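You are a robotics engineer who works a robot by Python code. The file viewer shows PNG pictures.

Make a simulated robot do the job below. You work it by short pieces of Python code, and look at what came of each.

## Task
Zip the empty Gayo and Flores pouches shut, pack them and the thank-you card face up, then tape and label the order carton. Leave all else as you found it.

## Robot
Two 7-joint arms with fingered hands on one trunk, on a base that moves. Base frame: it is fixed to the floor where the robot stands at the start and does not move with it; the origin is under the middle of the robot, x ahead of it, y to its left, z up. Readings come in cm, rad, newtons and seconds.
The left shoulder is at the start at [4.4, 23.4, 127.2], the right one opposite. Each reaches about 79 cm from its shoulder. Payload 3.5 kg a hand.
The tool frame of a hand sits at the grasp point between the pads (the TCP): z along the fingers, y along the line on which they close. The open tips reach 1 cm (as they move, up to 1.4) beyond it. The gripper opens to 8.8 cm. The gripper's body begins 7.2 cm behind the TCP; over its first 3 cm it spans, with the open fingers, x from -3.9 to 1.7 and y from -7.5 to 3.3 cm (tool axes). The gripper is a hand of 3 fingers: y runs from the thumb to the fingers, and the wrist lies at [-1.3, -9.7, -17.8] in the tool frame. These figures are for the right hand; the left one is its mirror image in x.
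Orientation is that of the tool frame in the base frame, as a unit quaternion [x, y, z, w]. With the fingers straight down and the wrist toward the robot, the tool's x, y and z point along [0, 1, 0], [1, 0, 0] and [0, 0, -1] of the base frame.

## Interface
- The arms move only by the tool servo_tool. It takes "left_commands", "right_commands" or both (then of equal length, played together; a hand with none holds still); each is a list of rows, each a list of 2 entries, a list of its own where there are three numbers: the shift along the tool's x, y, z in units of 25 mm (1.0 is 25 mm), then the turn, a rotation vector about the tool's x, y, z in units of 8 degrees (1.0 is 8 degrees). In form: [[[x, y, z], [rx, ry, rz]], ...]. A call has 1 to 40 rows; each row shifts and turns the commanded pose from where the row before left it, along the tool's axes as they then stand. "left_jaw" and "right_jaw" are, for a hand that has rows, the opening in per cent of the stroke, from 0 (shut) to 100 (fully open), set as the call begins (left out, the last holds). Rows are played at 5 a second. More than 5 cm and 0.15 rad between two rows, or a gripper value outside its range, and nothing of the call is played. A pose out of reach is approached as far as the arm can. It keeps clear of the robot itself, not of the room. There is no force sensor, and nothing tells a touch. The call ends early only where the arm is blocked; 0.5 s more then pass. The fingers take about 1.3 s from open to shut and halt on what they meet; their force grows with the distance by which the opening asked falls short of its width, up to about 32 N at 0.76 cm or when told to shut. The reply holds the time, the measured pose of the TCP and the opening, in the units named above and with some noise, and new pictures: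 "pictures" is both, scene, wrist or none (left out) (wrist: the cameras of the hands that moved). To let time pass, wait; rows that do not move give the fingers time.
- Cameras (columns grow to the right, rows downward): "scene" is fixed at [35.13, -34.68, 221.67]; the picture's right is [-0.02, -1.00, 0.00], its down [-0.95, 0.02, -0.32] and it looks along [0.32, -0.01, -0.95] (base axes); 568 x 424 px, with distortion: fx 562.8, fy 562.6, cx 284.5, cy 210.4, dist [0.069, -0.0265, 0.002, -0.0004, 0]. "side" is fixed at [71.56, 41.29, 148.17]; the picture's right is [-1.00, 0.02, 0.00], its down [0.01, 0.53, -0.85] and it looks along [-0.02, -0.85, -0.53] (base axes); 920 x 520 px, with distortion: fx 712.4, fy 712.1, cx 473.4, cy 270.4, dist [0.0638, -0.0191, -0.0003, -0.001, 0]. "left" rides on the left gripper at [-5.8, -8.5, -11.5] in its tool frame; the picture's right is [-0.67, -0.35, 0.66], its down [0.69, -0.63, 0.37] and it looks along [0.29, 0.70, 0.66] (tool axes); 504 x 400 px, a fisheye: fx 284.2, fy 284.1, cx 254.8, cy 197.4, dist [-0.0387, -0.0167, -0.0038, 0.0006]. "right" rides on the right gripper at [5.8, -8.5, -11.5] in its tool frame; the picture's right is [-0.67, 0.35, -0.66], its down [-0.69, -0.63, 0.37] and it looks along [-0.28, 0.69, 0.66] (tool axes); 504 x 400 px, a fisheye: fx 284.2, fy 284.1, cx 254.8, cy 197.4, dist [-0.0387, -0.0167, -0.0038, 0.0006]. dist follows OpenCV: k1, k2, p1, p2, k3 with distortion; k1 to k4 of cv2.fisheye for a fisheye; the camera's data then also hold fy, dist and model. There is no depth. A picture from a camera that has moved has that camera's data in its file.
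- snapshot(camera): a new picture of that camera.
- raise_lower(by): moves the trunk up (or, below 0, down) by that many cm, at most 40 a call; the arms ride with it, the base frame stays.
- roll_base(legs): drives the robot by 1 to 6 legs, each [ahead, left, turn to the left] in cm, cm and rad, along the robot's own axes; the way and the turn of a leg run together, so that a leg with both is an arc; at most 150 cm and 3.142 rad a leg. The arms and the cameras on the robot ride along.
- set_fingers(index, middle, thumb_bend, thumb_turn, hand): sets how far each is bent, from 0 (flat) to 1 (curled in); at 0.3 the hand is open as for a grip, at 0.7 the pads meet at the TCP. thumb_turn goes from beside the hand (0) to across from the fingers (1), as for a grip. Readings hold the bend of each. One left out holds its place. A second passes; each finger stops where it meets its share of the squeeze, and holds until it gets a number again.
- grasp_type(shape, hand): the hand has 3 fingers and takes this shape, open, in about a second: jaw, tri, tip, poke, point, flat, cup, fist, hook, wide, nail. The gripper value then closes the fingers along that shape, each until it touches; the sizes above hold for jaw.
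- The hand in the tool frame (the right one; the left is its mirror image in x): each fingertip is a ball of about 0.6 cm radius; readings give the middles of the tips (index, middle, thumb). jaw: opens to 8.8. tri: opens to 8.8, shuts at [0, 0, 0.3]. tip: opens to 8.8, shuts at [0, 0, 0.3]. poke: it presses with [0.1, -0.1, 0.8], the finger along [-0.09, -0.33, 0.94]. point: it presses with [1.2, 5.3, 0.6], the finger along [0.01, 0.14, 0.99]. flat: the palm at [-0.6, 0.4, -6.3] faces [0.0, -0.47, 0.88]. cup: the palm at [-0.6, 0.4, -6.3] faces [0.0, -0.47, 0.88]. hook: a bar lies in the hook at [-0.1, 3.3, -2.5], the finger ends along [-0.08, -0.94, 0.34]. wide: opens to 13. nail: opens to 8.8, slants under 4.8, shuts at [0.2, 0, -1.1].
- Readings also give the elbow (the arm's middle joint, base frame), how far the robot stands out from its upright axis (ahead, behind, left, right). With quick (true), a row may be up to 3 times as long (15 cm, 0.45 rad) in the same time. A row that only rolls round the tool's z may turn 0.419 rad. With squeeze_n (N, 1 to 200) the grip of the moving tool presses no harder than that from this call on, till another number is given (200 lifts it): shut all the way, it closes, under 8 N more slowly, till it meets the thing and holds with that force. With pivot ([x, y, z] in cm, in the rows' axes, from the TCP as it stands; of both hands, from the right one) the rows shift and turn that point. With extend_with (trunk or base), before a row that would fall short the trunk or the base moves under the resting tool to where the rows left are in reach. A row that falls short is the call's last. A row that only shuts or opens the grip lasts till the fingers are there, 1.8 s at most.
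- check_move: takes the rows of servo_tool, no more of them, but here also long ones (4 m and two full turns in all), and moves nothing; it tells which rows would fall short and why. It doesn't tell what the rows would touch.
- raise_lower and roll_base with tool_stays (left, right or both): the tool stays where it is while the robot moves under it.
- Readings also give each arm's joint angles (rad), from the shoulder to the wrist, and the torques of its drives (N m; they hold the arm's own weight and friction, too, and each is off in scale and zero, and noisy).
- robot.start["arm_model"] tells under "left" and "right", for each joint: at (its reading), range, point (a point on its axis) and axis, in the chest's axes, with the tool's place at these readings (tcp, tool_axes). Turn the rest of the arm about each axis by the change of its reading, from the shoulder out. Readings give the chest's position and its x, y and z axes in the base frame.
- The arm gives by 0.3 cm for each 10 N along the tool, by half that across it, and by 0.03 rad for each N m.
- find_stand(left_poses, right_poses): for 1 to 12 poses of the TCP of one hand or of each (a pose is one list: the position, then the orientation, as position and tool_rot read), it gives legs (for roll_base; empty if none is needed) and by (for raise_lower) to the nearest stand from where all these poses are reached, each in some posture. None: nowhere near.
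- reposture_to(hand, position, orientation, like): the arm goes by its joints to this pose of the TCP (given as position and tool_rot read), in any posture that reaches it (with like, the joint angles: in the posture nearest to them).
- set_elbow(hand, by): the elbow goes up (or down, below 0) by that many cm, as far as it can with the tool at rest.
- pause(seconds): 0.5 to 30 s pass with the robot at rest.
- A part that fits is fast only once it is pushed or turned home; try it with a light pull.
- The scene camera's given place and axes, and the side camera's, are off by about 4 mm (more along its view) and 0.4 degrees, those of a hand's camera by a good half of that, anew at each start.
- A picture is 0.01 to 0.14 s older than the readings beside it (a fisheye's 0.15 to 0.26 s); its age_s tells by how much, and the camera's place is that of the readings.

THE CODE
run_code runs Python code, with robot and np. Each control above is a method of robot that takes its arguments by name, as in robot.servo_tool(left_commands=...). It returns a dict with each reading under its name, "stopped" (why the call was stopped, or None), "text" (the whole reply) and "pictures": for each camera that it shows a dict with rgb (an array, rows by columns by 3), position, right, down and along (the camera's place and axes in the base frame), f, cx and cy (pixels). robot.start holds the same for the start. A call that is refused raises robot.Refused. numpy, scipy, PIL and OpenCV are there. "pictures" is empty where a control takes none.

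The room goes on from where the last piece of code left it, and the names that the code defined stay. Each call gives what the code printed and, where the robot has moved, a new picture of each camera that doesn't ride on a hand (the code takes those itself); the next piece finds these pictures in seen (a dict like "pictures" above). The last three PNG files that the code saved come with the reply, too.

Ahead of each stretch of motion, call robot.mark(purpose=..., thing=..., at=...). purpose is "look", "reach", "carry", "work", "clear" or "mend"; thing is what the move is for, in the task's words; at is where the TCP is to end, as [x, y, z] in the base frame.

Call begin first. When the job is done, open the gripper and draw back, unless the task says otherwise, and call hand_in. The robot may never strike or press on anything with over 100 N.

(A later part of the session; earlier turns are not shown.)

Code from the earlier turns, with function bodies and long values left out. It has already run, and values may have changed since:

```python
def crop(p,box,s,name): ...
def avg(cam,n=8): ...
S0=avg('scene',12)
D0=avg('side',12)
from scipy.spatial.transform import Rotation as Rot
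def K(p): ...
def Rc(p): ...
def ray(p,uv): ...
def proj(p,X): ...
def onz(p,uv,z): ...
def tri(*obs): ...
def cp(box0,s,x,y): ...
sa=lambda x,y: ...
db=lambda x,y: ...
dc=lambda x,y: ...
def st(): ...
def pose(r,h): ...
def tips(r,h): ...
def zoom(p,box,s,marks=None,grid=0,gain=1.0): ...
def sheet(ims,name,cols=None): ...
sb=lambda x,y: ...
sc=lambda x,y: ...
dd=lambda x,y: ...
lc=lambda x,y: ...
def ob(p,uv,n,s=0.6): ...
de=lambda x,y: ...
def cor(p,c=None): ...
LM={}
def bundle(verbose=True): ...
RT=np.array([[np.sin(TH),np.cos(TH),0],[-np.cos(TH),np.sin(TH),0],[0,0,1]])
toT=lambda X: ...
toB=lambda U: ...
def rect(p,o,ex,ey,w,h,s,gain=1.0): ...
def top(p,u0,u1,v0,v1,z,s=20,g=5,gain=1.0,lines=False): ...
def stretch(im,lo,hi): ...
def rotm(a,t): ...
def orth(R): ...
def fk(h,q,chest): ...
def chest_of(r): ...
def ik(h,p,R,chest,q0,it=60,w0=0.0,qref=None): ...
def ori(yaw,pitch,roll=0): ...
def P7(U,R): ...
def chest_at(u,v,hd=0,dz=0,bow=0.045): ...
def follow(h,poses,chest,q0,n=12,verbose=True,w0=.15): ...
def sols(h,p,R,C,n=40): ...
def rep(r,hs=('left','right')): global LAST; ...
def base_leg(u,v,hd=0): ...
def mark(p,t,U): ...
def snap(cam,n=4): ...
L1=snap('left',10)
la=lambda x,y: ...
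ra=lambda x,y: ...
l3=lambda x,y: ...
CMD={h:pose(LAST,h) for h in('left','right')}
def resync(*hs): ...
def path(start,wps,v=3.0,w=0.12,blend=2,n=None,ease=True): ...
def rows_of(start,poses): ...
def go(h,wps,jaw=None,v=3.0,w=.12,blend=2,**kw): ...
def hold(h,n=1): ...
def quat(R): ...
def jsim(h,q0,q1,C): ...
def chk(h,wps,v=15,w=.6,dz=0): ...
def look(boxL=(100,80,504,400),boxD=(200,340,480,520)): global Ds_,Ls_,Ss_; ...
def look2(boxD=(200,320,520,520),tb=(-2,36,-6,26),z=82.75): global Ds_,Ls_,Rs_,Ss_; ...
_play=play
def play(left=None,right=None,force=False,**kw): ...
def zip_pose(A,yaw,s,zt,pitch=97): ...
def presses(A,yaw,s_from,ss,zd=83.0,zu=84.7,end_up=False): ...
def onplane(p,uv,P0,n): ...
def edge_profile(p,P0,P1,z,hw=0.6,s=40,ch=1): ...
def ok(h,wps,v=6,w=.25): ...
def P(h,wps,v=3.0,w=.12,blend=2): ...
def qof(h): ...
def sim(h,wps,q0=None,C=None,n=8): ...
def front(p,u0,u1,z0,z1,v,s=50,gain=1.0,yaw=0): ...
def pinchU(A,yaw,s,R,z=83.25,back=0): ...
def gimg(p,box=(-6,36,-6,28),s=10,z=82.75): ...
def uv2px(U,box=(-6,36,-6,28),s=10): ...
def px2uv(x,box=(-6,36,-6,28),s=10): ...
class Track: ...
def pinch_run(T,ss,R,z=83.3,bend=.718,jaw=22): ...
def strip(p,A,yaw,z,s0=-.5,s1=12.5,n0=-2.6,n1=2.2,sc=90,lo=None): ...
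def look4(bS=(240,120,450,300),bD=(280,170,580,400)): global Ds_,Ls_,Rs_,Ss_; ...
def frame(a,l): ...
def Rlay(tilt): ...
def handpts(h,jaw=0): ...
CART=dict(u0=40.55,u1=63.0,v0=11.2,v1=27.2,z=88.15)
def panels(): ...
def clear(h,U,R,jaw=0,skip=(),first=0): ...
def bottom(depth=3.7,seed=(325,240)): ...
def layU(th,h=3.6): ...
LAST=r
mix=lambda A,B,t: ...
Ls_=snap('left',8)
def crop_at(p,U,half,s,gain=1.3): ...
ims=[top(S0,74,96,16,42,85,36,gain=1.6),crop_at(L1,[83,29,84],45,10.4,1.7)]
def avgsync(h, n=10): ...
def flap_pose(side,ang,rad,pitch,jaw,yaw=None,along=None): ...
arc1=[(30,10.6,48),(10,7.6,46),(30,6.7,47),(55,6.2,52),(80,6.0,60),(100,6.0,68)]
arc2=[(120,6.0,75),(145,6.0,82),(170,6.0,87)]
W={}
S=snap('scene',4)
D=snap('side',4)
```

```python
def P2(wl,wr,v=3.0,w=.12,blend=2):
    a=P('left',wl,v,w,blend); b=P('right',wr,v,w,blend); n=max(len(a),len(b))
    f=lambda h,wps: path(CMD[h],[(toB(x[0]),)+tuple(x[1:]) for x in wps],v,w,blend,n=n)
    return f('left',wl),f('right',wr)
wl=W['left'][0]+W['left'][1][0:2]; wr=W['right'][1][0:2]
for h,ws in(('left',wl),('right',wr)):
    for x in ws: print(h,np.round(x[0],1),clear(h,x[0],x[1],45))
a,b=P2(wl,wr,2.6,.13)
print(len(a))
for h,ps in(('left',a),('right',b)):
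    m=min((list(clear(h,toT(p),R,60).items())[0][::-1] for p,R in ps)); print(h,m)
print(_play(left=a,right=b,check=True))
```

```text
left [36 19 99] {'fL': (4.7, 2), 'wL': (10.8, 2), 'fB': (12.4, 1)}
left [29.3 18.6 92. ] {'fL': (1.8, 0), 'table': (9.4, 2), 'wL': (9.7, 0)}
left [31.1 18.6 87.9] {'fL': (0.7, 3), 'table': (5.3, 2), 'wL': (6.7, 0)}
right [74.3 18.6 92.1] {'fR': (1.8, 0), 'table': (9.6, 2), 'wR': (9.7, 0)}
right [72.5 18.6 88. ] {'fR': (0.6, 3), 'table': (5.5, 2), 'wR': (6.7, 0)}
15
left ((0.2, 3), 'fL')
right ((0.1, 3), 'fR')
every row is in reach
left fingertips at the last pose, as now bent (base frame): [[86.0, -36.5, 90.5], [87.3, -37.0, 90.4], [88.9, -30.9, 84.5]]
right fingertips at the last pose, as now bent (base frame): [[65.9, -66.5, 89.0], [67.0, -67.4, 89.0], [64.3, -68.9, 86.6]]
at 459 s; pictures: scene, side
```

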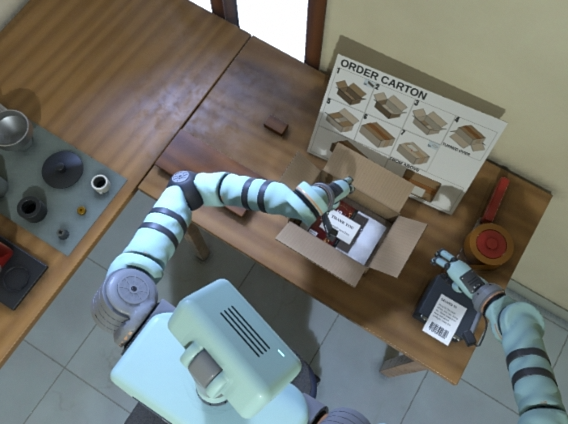

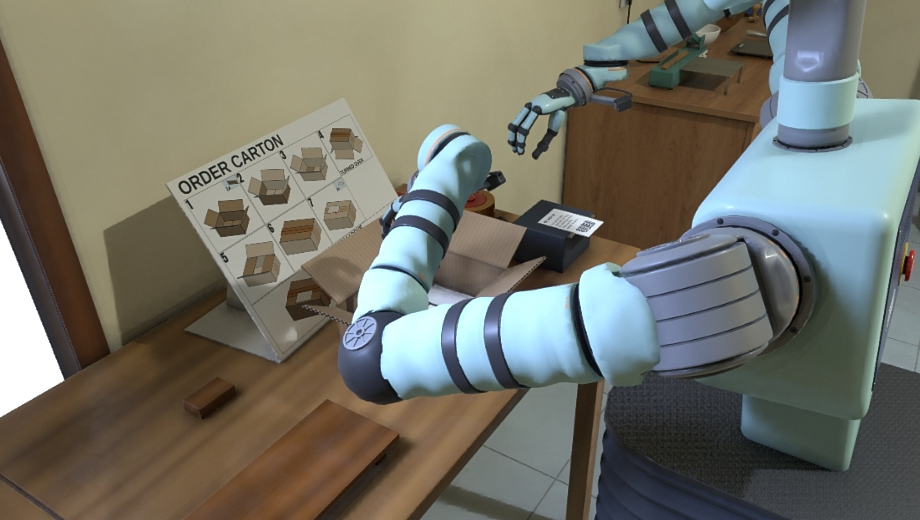

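```python
mark('reach','short flaps of the carton',wr[-1][0])
r=play(left=a,right=b,lj=45,rj=45)
look4((220,120,480,320),(240,150,640,420))
```

```text
t 463.1 stopped: None
  left tcp [31.38 18.62 87.82] z [ 0.69  0.12 -0.72] y [0.71 0.13 0.7 ] w 4.03 bend [0.53, 0.52, 0.5, 1.0] 
     q [ 0.55  0.67 -0.18  1.3   2.54 -1.52 -1.  ] elb [ 10. -12.  95.]
  right tcp [72.45 18.56 88.  ] z [-0.64  0.11 -0.76] y [-0.75  0.13  0.65] w 3.96 bend [0.53, 0.52, 0.51, 1.0] 
     q [ 1.47  1.11 -2.09  1.29 -2.18 -1.3  -2.02] elb [ 95.  -4. 116.]
   off left [ 0.3  -0.03 -0.09] [-0.32 -0.14  0.09]
   off right [-0.1  -0.08 -0.02] [-0.36 -0.19  0.31]
at 463 s; pictures: scene, side, a.png
```

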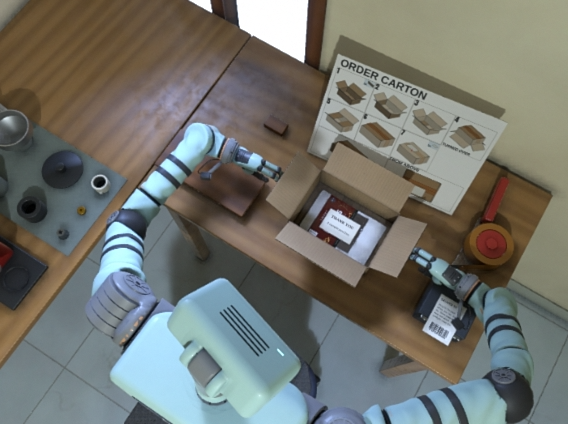

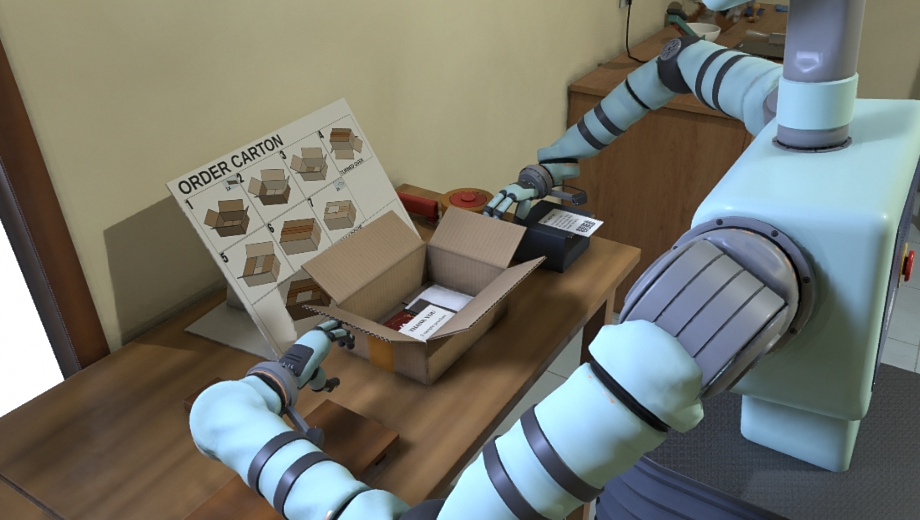

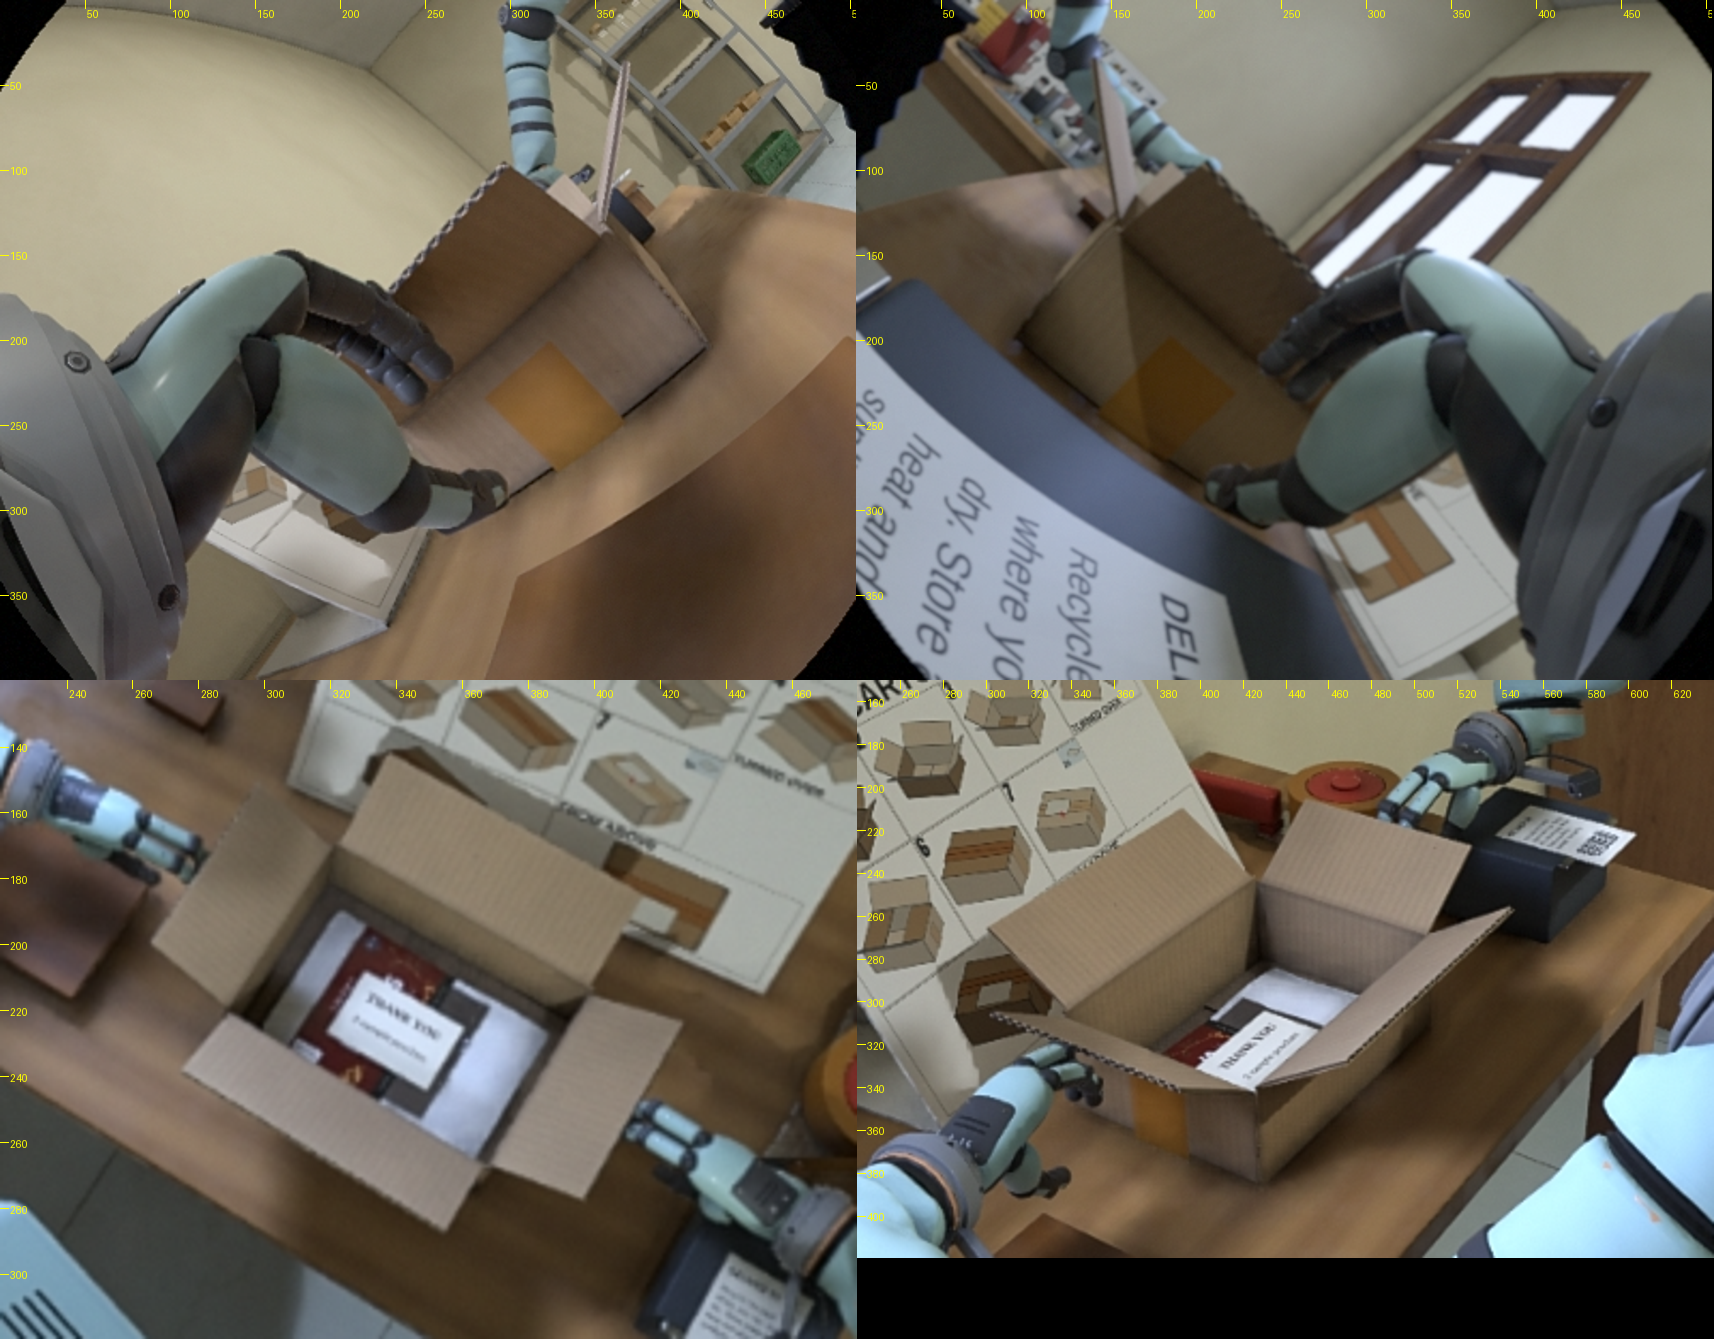

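```python
LW,RW,SW,DW=snap('left',4),snap('right',4),snap('scene',6),snap('side',6)
wl=W['left'][1][2:6]; wr=W['right'][1][2:6]
a,b=P2(wl,wr,1.3,.09)
mark('work','short flaps of the carton',wr[-1][0])
r=play(left=a,right=b)
look4((220,120,480,320),(240,150,640,420))
```

```text
t 465.7 stopped: None
  left tcp [39.49 18.55 93.23] z [ 0.38  0.06 -0.93] y [0.91 0.16 0.38] w 4.03 bend [0.53, 0.51, 0.5, 1.0] 
     q [ 0.79  0.78 -0.46  1.62  2.09 -1.31 -0.48] elb [ 10.  -7. 100.]
  right tcp [64.32 18.38 93.56] z [-0.32  0.05 -0.95] y [-0.93  0.16  0.32] w 4.0 bend [0.53, 0.51, 0.51, 1.0] 
     q [ 1.97  1.02 -2.34  1.62 -2.43 -0.73 -1.93] elb [ 89.  -2. 127.]
   off left [ 0.3  -0.02 -0.15] [-0.3  -0.38  0.01]
   off right [-0.08 -0.18  0.05] [-0.29 -0.02  0.26]
at 467 s; pictures: scene, side, a.png
```

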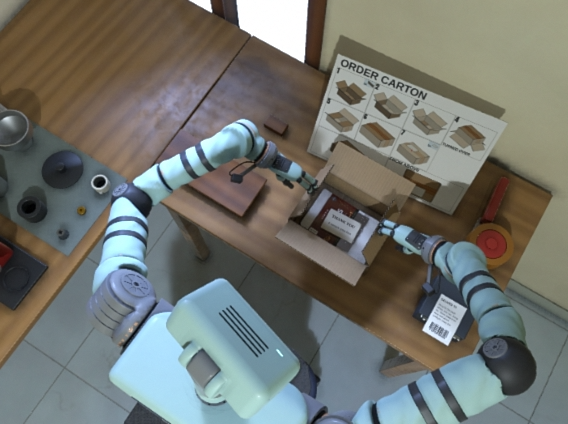

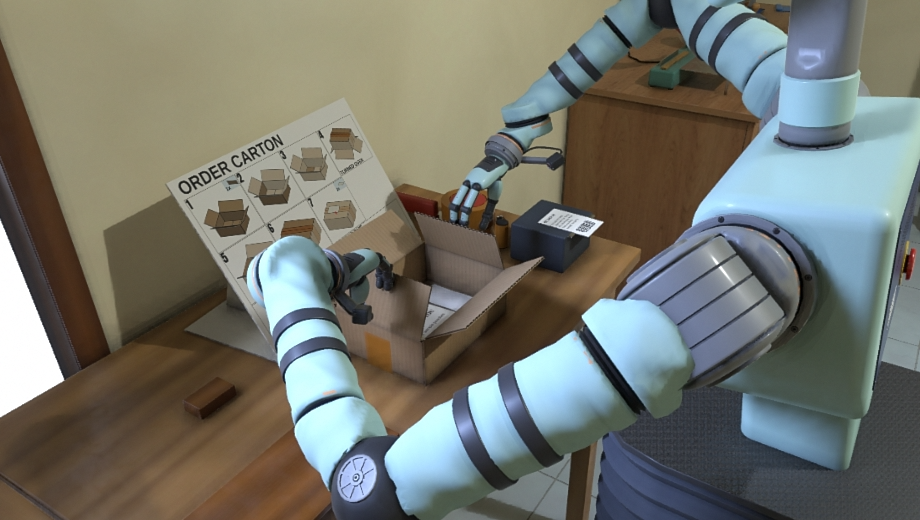

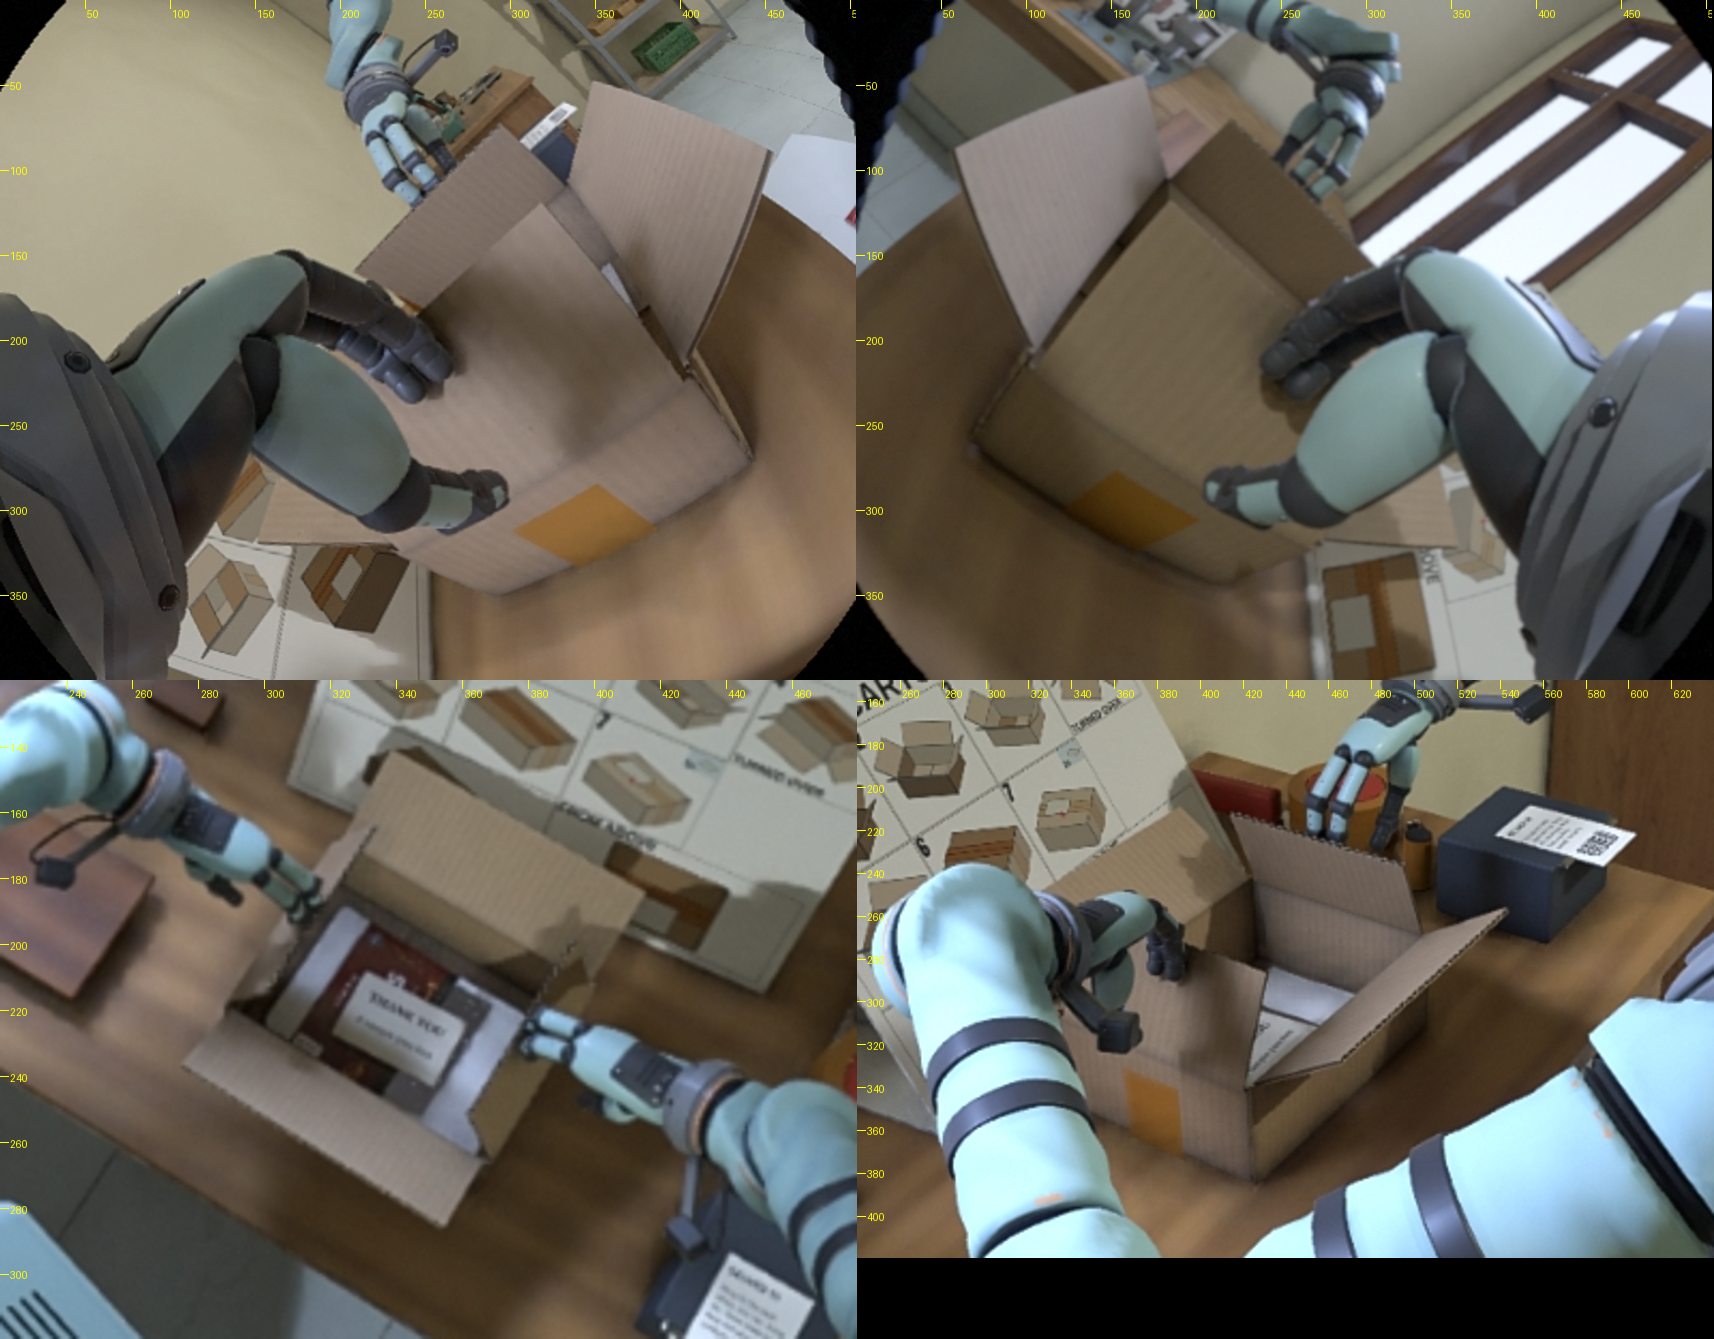

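```python
wl=W['left'][1][6:9]; wr=W['right'][1][6:9]
a,b=P2(wl,wr,1.2,.09)
mark('work','short flaps of the carton',wr[-1][0])
r=play(left=a,right=b,lj=5,rj=5)
print(toT(tips(r,'left')),toT(tips(r,'right')))
look4((220,120,480,320),(240,150,640,420))
```

```text
t 469.1 stopped: None
  left tcp [45.97 18.81 89.43] z [ 0.06  0.01 -1.  ] y [0.98 0.18 0.06] w 0.39 bend [0.64, 0.68, 0.69, 1.0] 
     q [ 1.03  0.65 -0.75  1.55  1.81 -1.37 -0.16] elb [ 15.  -2. 102.]
  right tcp [57.8  18.83 89.53] z [-0.05  0.01 -1.  ] y [-0.98  0.17  0.05] w 0.57 bend [0.67, 0.68, 0.68, 1.0] 
     q [ 2.08  0.67 -2.45  1.56 -2.48 -0.52 -1.77] elb [ 79.   2. 128.]
   off left [ 0.3  -0.05 -0.02] [-0.15 -0.48  0.15]
   off right [-0.07 -0.03  0.08] [-0.04 -0.17  0.18]
[[47.18 18.58 89.04]
 [46.63 19.84 89.1 ]
 [45.16 18.65 89.06]] [[56.83 18.52 89.35]
 [57.04 19.87 89.24]
 [58.6  18.66 89.28]]
at 469 s; pictures: scene, side, a.png
```

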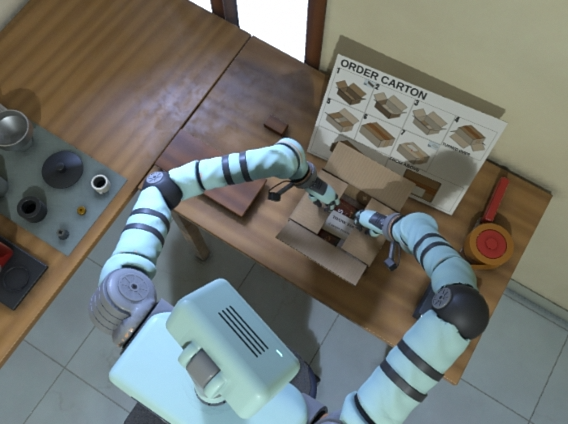

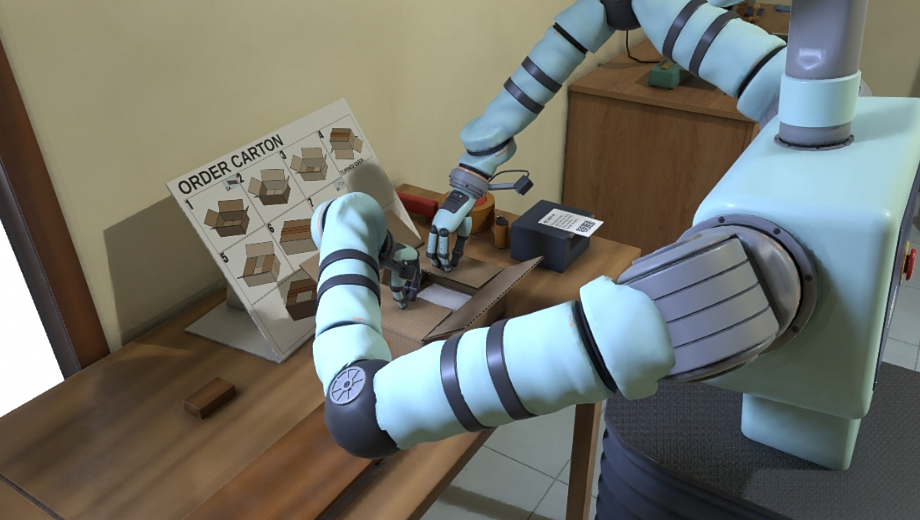

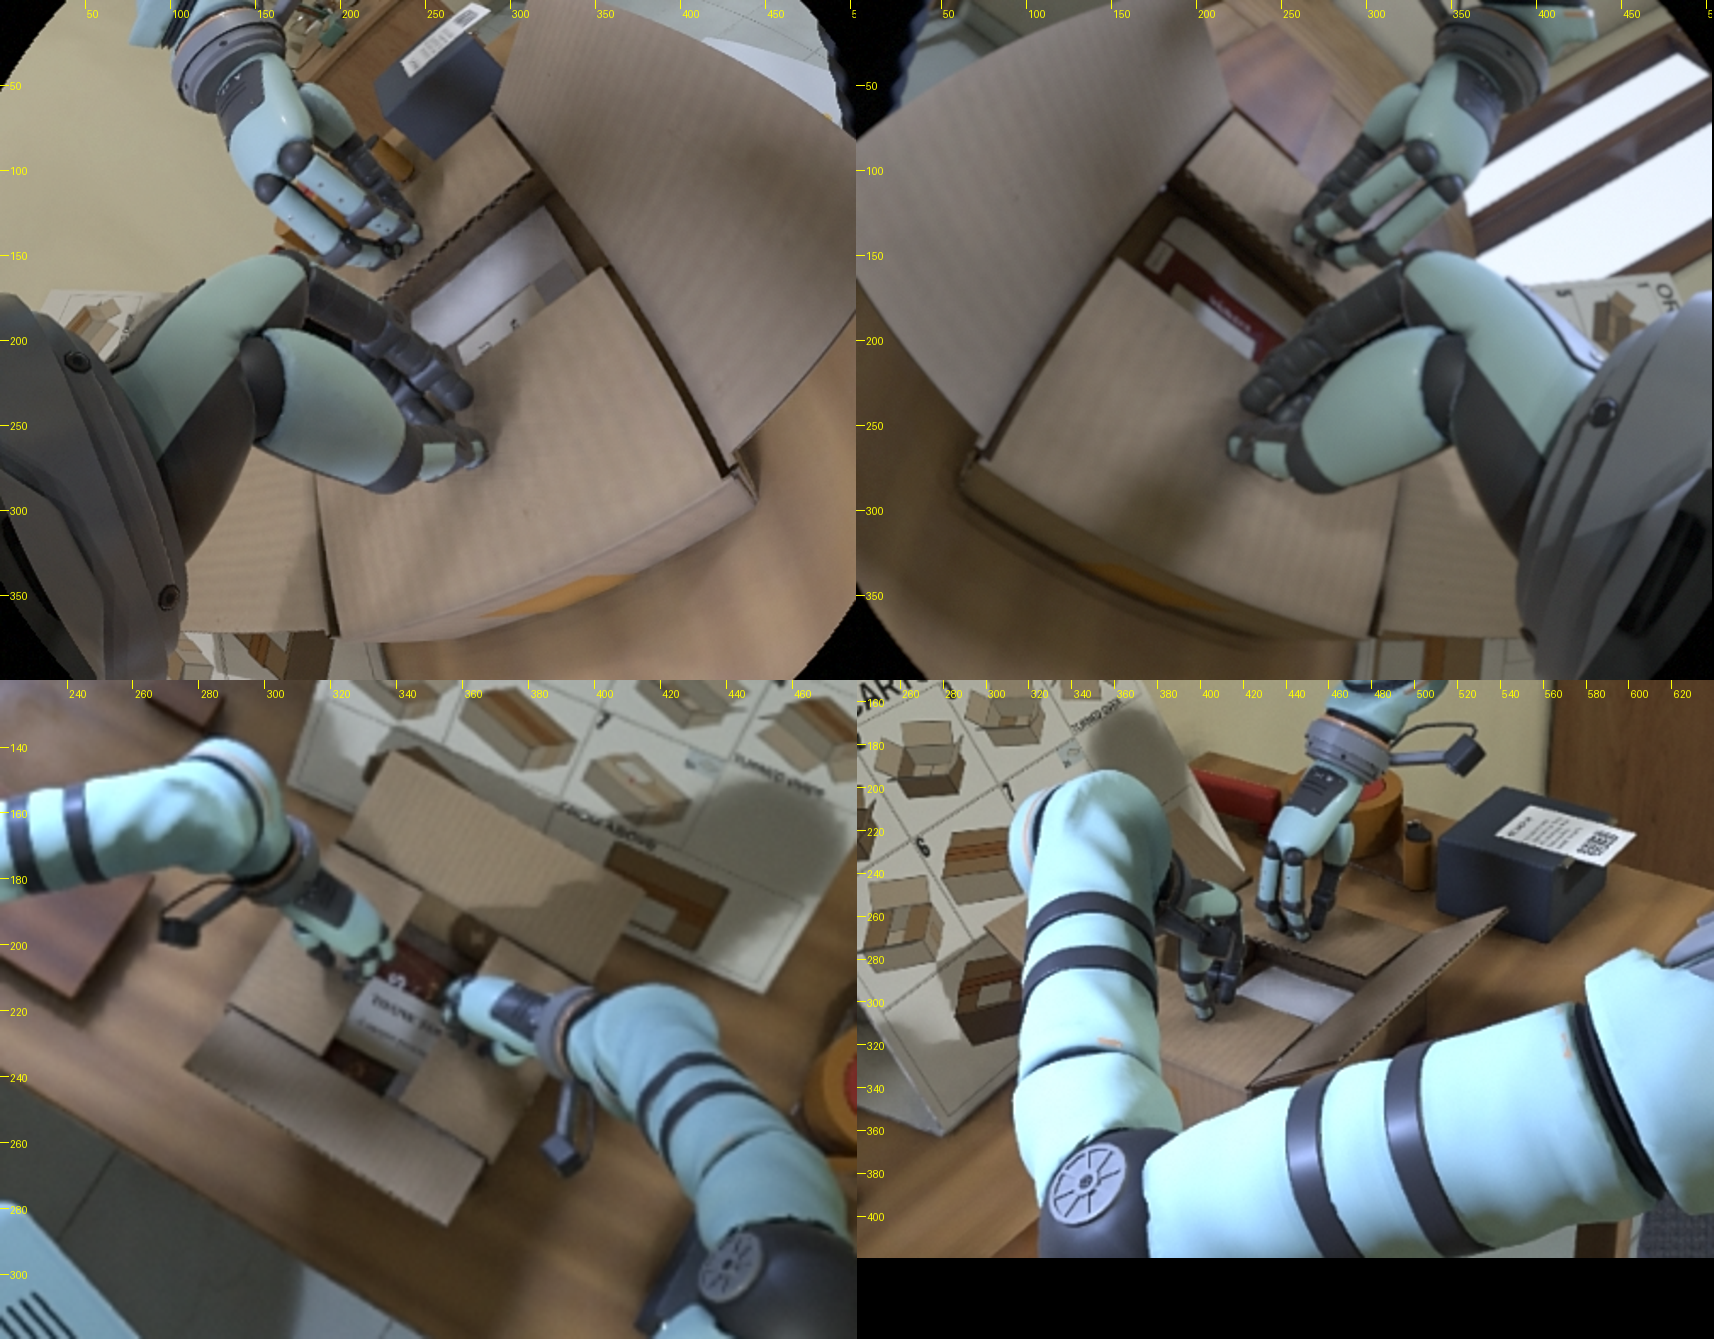

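```python
print(LAST['text'][:1500])
tq0={h:np.array(LAST[h+'_torques']) if h+'_torques' in LAST else None for h in('left','right')}
def U_(h): return toT(CMD[h][0])
wl=[(U_('left')+[0,0,-.4],CMD['left'][1])]; wr=[(U_('right')+[0,0,-.5],CMD['right'][1])]
a,b=P2(wl,wr,.5,.09,1)
r=play(left=a,right=b)
print(toT(tips(r,'left')),toT(tips(r,'right')))
print(r['text'][:1500])
```

```text
time_s: 469.1
left_position: [79.91, -45.98, 89.43]
left_tool_rot: [0.979, -0.2, -0.008, 0.029]
left_width: 0.39
left_shape: jaw
left_bend: [0.64, 0.68, 0.69, 1.0]
left_fingertips: [[-0.44, 1.12, 0.46], [0.9, 0.81, 0.38], [-0.01, -0.85, 0.32]]
left_joint angles: [1.03, 0.651, -0.752, 1.553, 1.813, -1.372, -0.157]
left_joint torques: [11.79, 2.28, 4.01, 1.74, 0.12, 0.14, 0.05]
left_elbow: [79.45, -8.39, 102.4]
right_position: [73.44, -55.88, 89.53]
right_tool_rot: [0.367, 0.93, 0.023, 0.009]
right_width: 0.57
right_shape: jaw
right_bend: [0.67, 0.68, 0.68, 1.0]
right_fingertips: [[0.47, 0.89, 0.22], [-0.9, 0.91, 0.34], [0.03, -0.83, 0.21]]
right_joint angles: [2.077, 0.67, -2.454, 1.562, -2.48, -0.518, -1.772]
right_joint torques: [12.7, 3.42, 2.93, -1.98, 0.17, -0.1, 0.01]
right_elbow: [47.5, -64.39, 128.17]
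left joints allow a turn about the tool's z of: [3.84, -2.094]
right joints allow a turn about the tool's z of: [6.283, -2.443]
trunk travel left (down, up): [-22.9, 22.5]
robot x, y, heading: [33.82, -21.23, -0.589]
stands out: [57.1, 26.4, 43.4, 35.1]
chest position: [34.99, -21.91, 115.42]
chest axes: [[0.8254, -0.548, -0.1356], [0.5531, 0.8331, -0.0002], [0.1131, -0.0749, 0.9908]]
t 469.9 stopped: None
  left tcp [46.01 18.85 89.14] z [ 0.06  0.01 -1.  ] y [0.98 0.17 0.06] w 0.47 bend [0.69, 0.68, 0.68, 1.0] 
     q [ 1.02  0.65 -0.75  1.55  1.81 -1.37 -0.17] elb [ 15.  -2. 102.]
  right tcp [57.78 18.73 89.08] z [-0.05  0.01 -1.  ] y [-0.98  0.17  0.05] w 0.58 bend [0.67, 0.68, 0.67, 1.0] 
     q [ 2.06  0.66 -2.45  1.55 -2.48 -0.52 -1.77] elb [ 79.   2. 128.]
   off left [ 0.33 -0.    0.09] [-0.15 -0.47  0.04]
   off right [-0.09 -0.13  0.13] [-0.15 -0.19  0.19]
[[46.89 18.45 88.88]
 [46.67 19.88 88.81]
 [45.15 18.7  88.84]] [[56.79 18.38 88.75]
 [57.02 19.78 88.78]
 [58.65 18.5  88.89]]
time_s: 469.9
left_position: [79.93, -46.03, 89.14]
left_tool_rot: [0.979, -0.201, -0.008, 0.029]
left_width: 0.47
left_shape: jaw
left_bend: [0.69, 0.68, 0.68, 1.0]
left_fingertips: [[-0.55, 0.78, 0.31], [0.9, 0.81, 0.38], [0.0, -0.89, 0.25]]
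left_joint angles: [1.025, 0.646, -0.754, 1.546, 1.806, -1.367, -0.168]
left_joint torques: [12.04, 2.62, 4.22, 2.05, 0.14, 0.1, 0.05]
left_elbow: [79.52, -8.42, 102.02]
right_position: [73.37, -55.81, 89.08]
right_tool_rot: [0.367, 0.93, 0.023, 0.008]
right_width: 0.58
right_shape: jaw
right_bend: [0.67, 0.68, 0.67, 1.0]
right_fingertips: [[0.51, 0.9, 0.38], [-0.9, 0.91, 0.34], [0.08, -0.9, 0.15]]
right_joint angles: [2.063, 0.663, -2.45, 1.55, -2.48, -0.515, -1.775]
right_joint torques: [13.11, 2.79, 2.27, -2.31, 0.05, 0.13, 0.0]
right_elbow: [47.73, -63.98, 127.71]
left joints allow a turn about the tool's z of: [3.84, -2.094]
right joints allow a turn about the tool's z of: [6.283, -2.443]
trunk travel left (down, up): [-22.9, 22.5]
robot x, y, heading: [33.82, -21.23, -0.589]
stands out: [57.1, 26.4, 43.3, 35.0]
chest position: [34.85, -21.79, 115.51]
chest axes: [[0.8255, -0.548, -0.1351], [0.5531, 0.8331, -0.0003], [0.1127, -0.0745, 0.9908]]
at 470 s; pictures: scene, side
```

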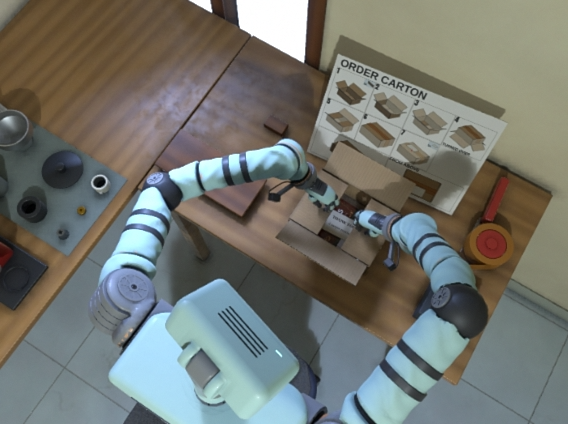

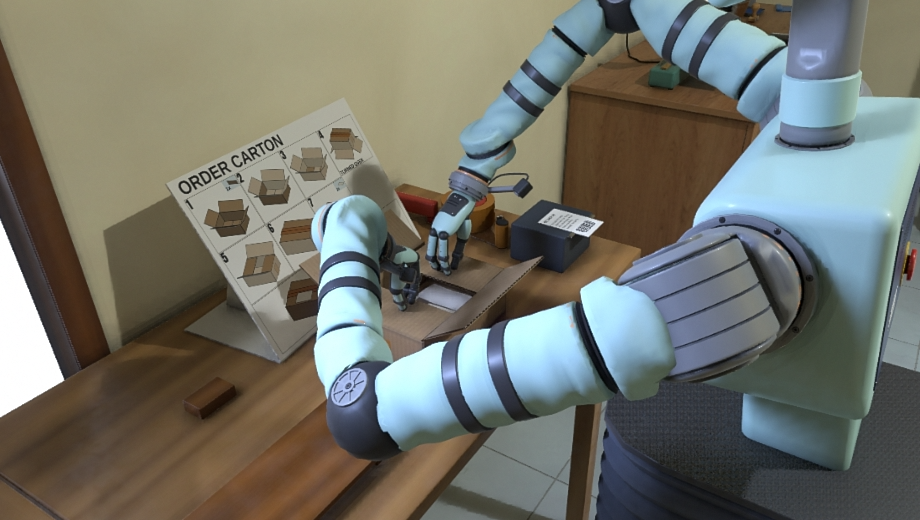

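```python
wl=[(U_('left')+[-.15,0,-.8],CMD['left'][1])]; wr=[(U_('right')+[.15,0,-.8],CMD['right'][1])]
a,b=P2(wl,wr,.5,.09,1)
r=play(left=a,right=b)
print(toT(tips(r,'left')),toT(tips(r,'right')))
print(r['left_joint torques'],r['right_joint torques'])
look4((260,140,440,290),(300,200,560,400))
```

```text
t 471.0 stopped: None
  left tcp [45.8  18.77 88.23] z [ 0.06  0.01 -1.  ] y [0.98 0.17 0.06] w 0.46 bend [0.68, 0.68, 0.68, 1.0] 
     q [ 1.01  0.64 -0.75  1.54  1.8  -1.36 -0.19] elb [ 15.  -2. 102.]
  right tcp [57.84 18.71 88.12] z [-0.05  0.01 -1.  ] y [-0.98  0.17  0.05] w 0.25 bend [0.68, 0.68, 0.71, 1.0] 
     q [ 2.04  0.66 -2.44  1.54 -2.48 -0.51 -1.79] elb [ 79.   2. 127.]
   off left [ 0.28 -0.09 -0.02] [-0.08 -0.32 -0.07]
   off right [-0.18 -0.15 -0.03] [-0.15 -0.19  0.19]
[[46.68 18.36 87.97]
 [46.46 19.8  87.9 ]
 [45.03 18.65 88.01]] [[57.   18.4  87.74]
 [57.08 19.76 87.82]
 [58.61 18.59 87.78]]
[11.76, 2.56, 4.05, 1.62, 0.02, 0.07, 0.04] [12.76, 3.74, 2.53, -2.36, 0.04, 0.11, -0.05]
at 471 s; pictures: scene, side, a.png
```

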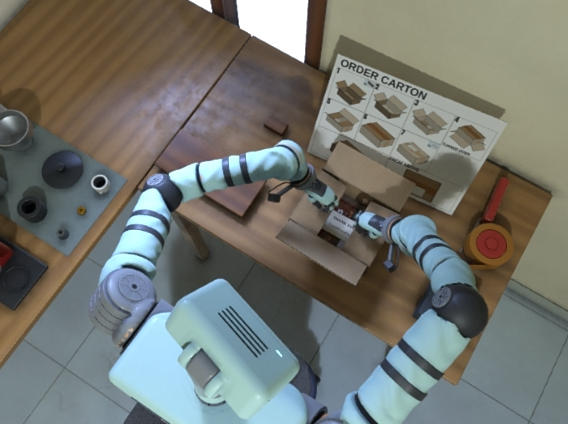

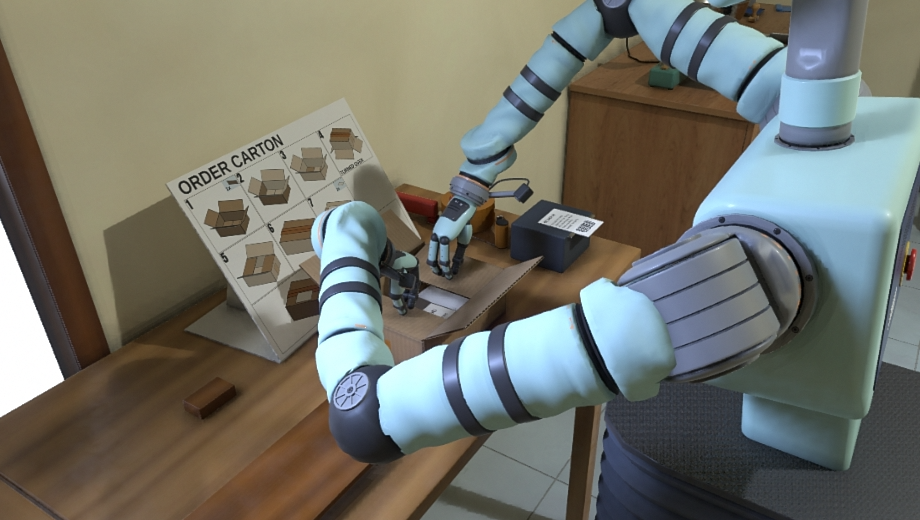

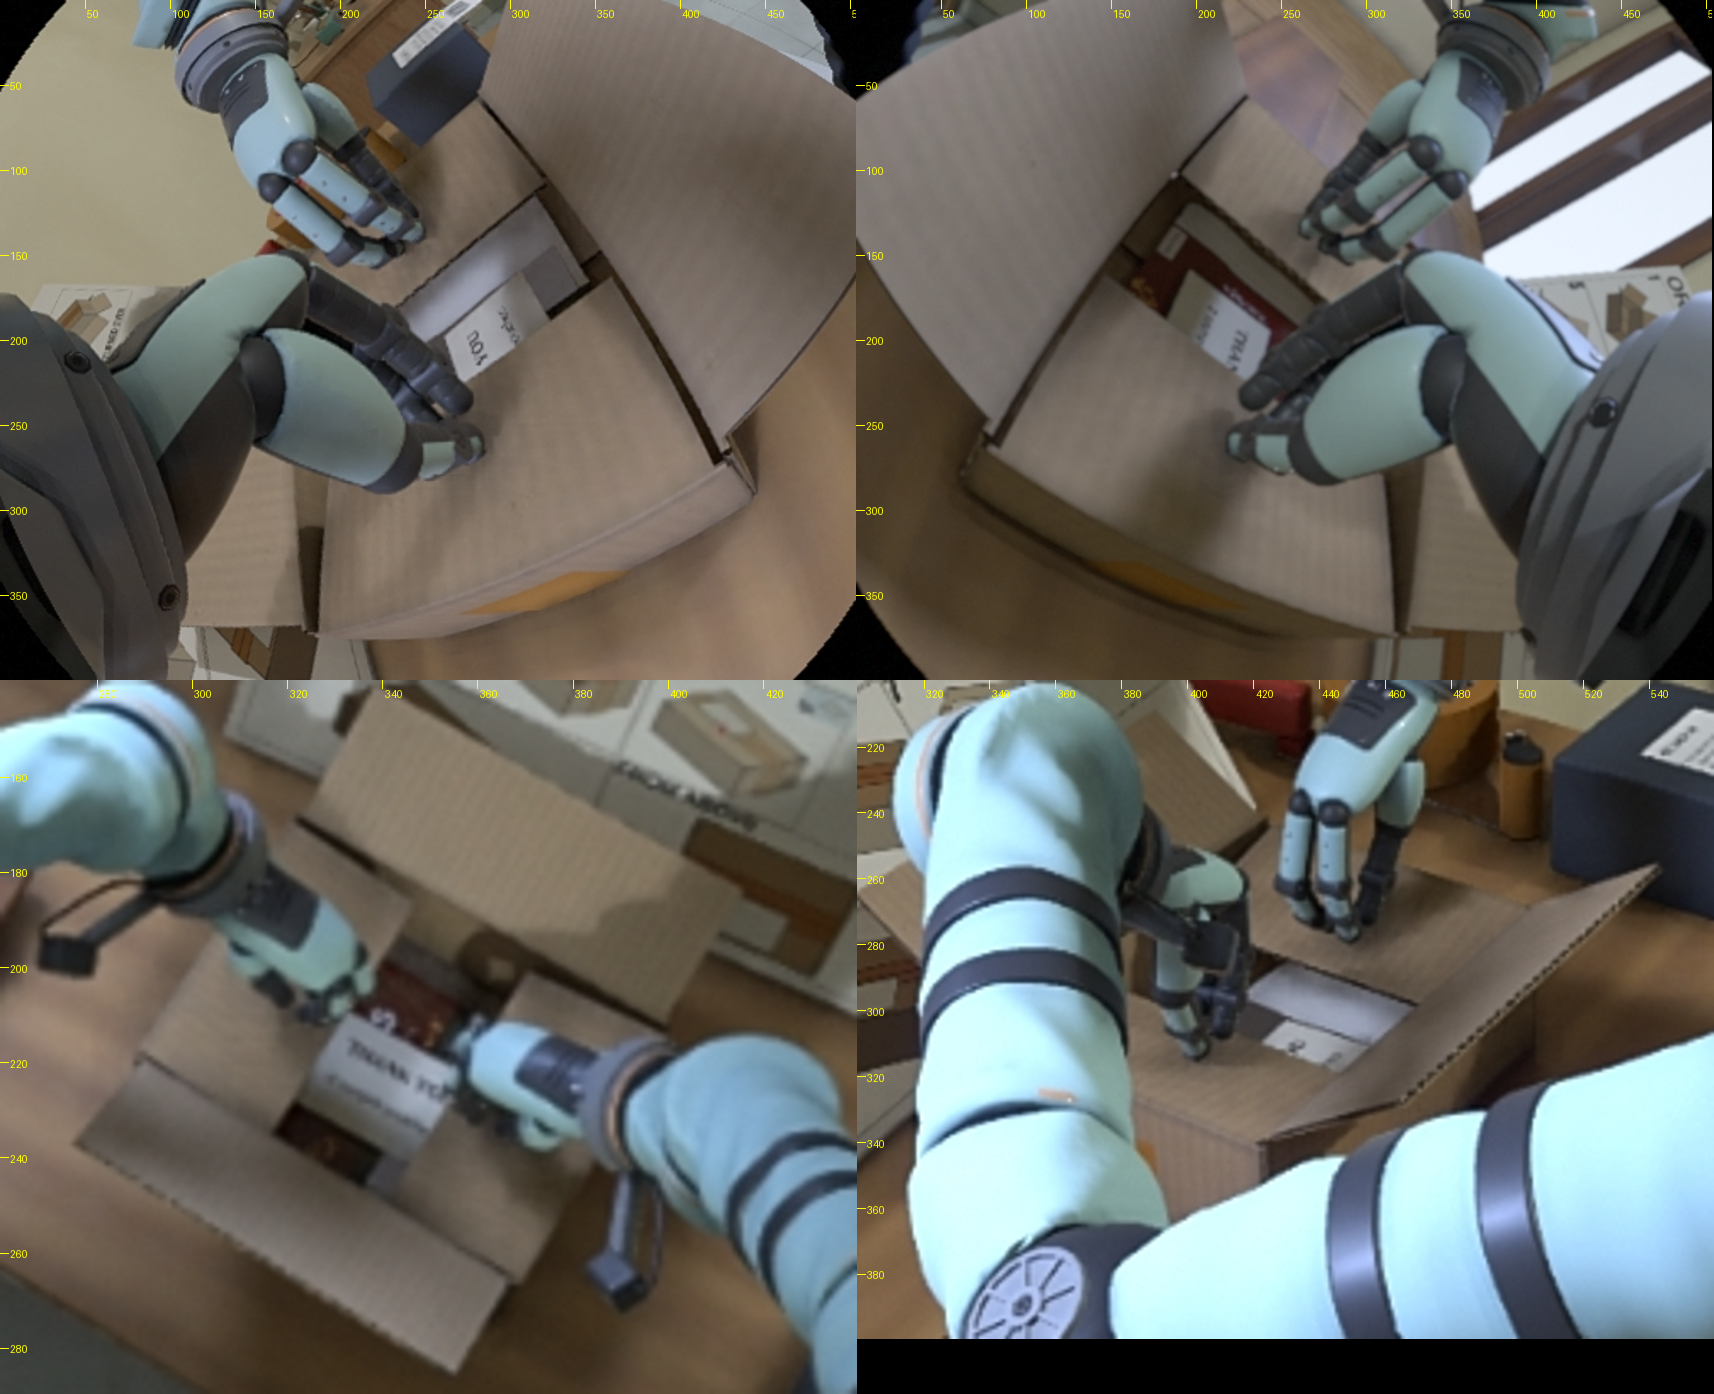

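```python
wl=[(U_('left')+[0,0,3.0],CMD['left'][1])]; wr=[(U_('right')+[0,0,3.0],CMD['right'][1])]
a,b=P2(wl,wr,1.2,.09,1)
mark('clear','short flaps of the carton',wr[-1][0])
r=play(left=a,right=b)
print(toT(tips(r,'left')),toT(tips(r,'right')))
look4((260,140,440,290),(300,200,560,400))
```

```text
t 472.9 stopped: None
  left tcp [45.84 18.9  91.28] z [ 0.06  0.01 -1.  ] y [0.98 0.18 0.06] w 0.3 bend [0.68, 0.68, 0.69, 1.0] 
     q [ 1.06  0.67 -0.75  1.58  1.85 -1.39 -0.13] elb [ 15.  -2. 104.]
  right tcp [57.94 18.79 91.12] z [-0.05  0.01 -1.  ] y [-0.98  0.17  0.05] w 0.49 bend [0.69, 0.68, 0.68, 1.0] 
     q [ 2.12  0.68 -2.47  1.58 -2.48 -0.54 -1.74] elb [ 79.   1. 129.]
   off left [0.32 0.04 0.03] [-0.15 -0.48  0.15]
   off right [-0.09 -0.07 -0.03] [-0.04 -0.17  0.18]
[[46.72 18.5  91.02]
 [46.5  19.93 90.95]
 [45.04 18.74 90.84]] [[57.17 18.37 90.85]
 [57.18 19.83 90.83]
 [58.8  18.6  90.83]]
at 473 s; pictures: scene, side, a.png
```

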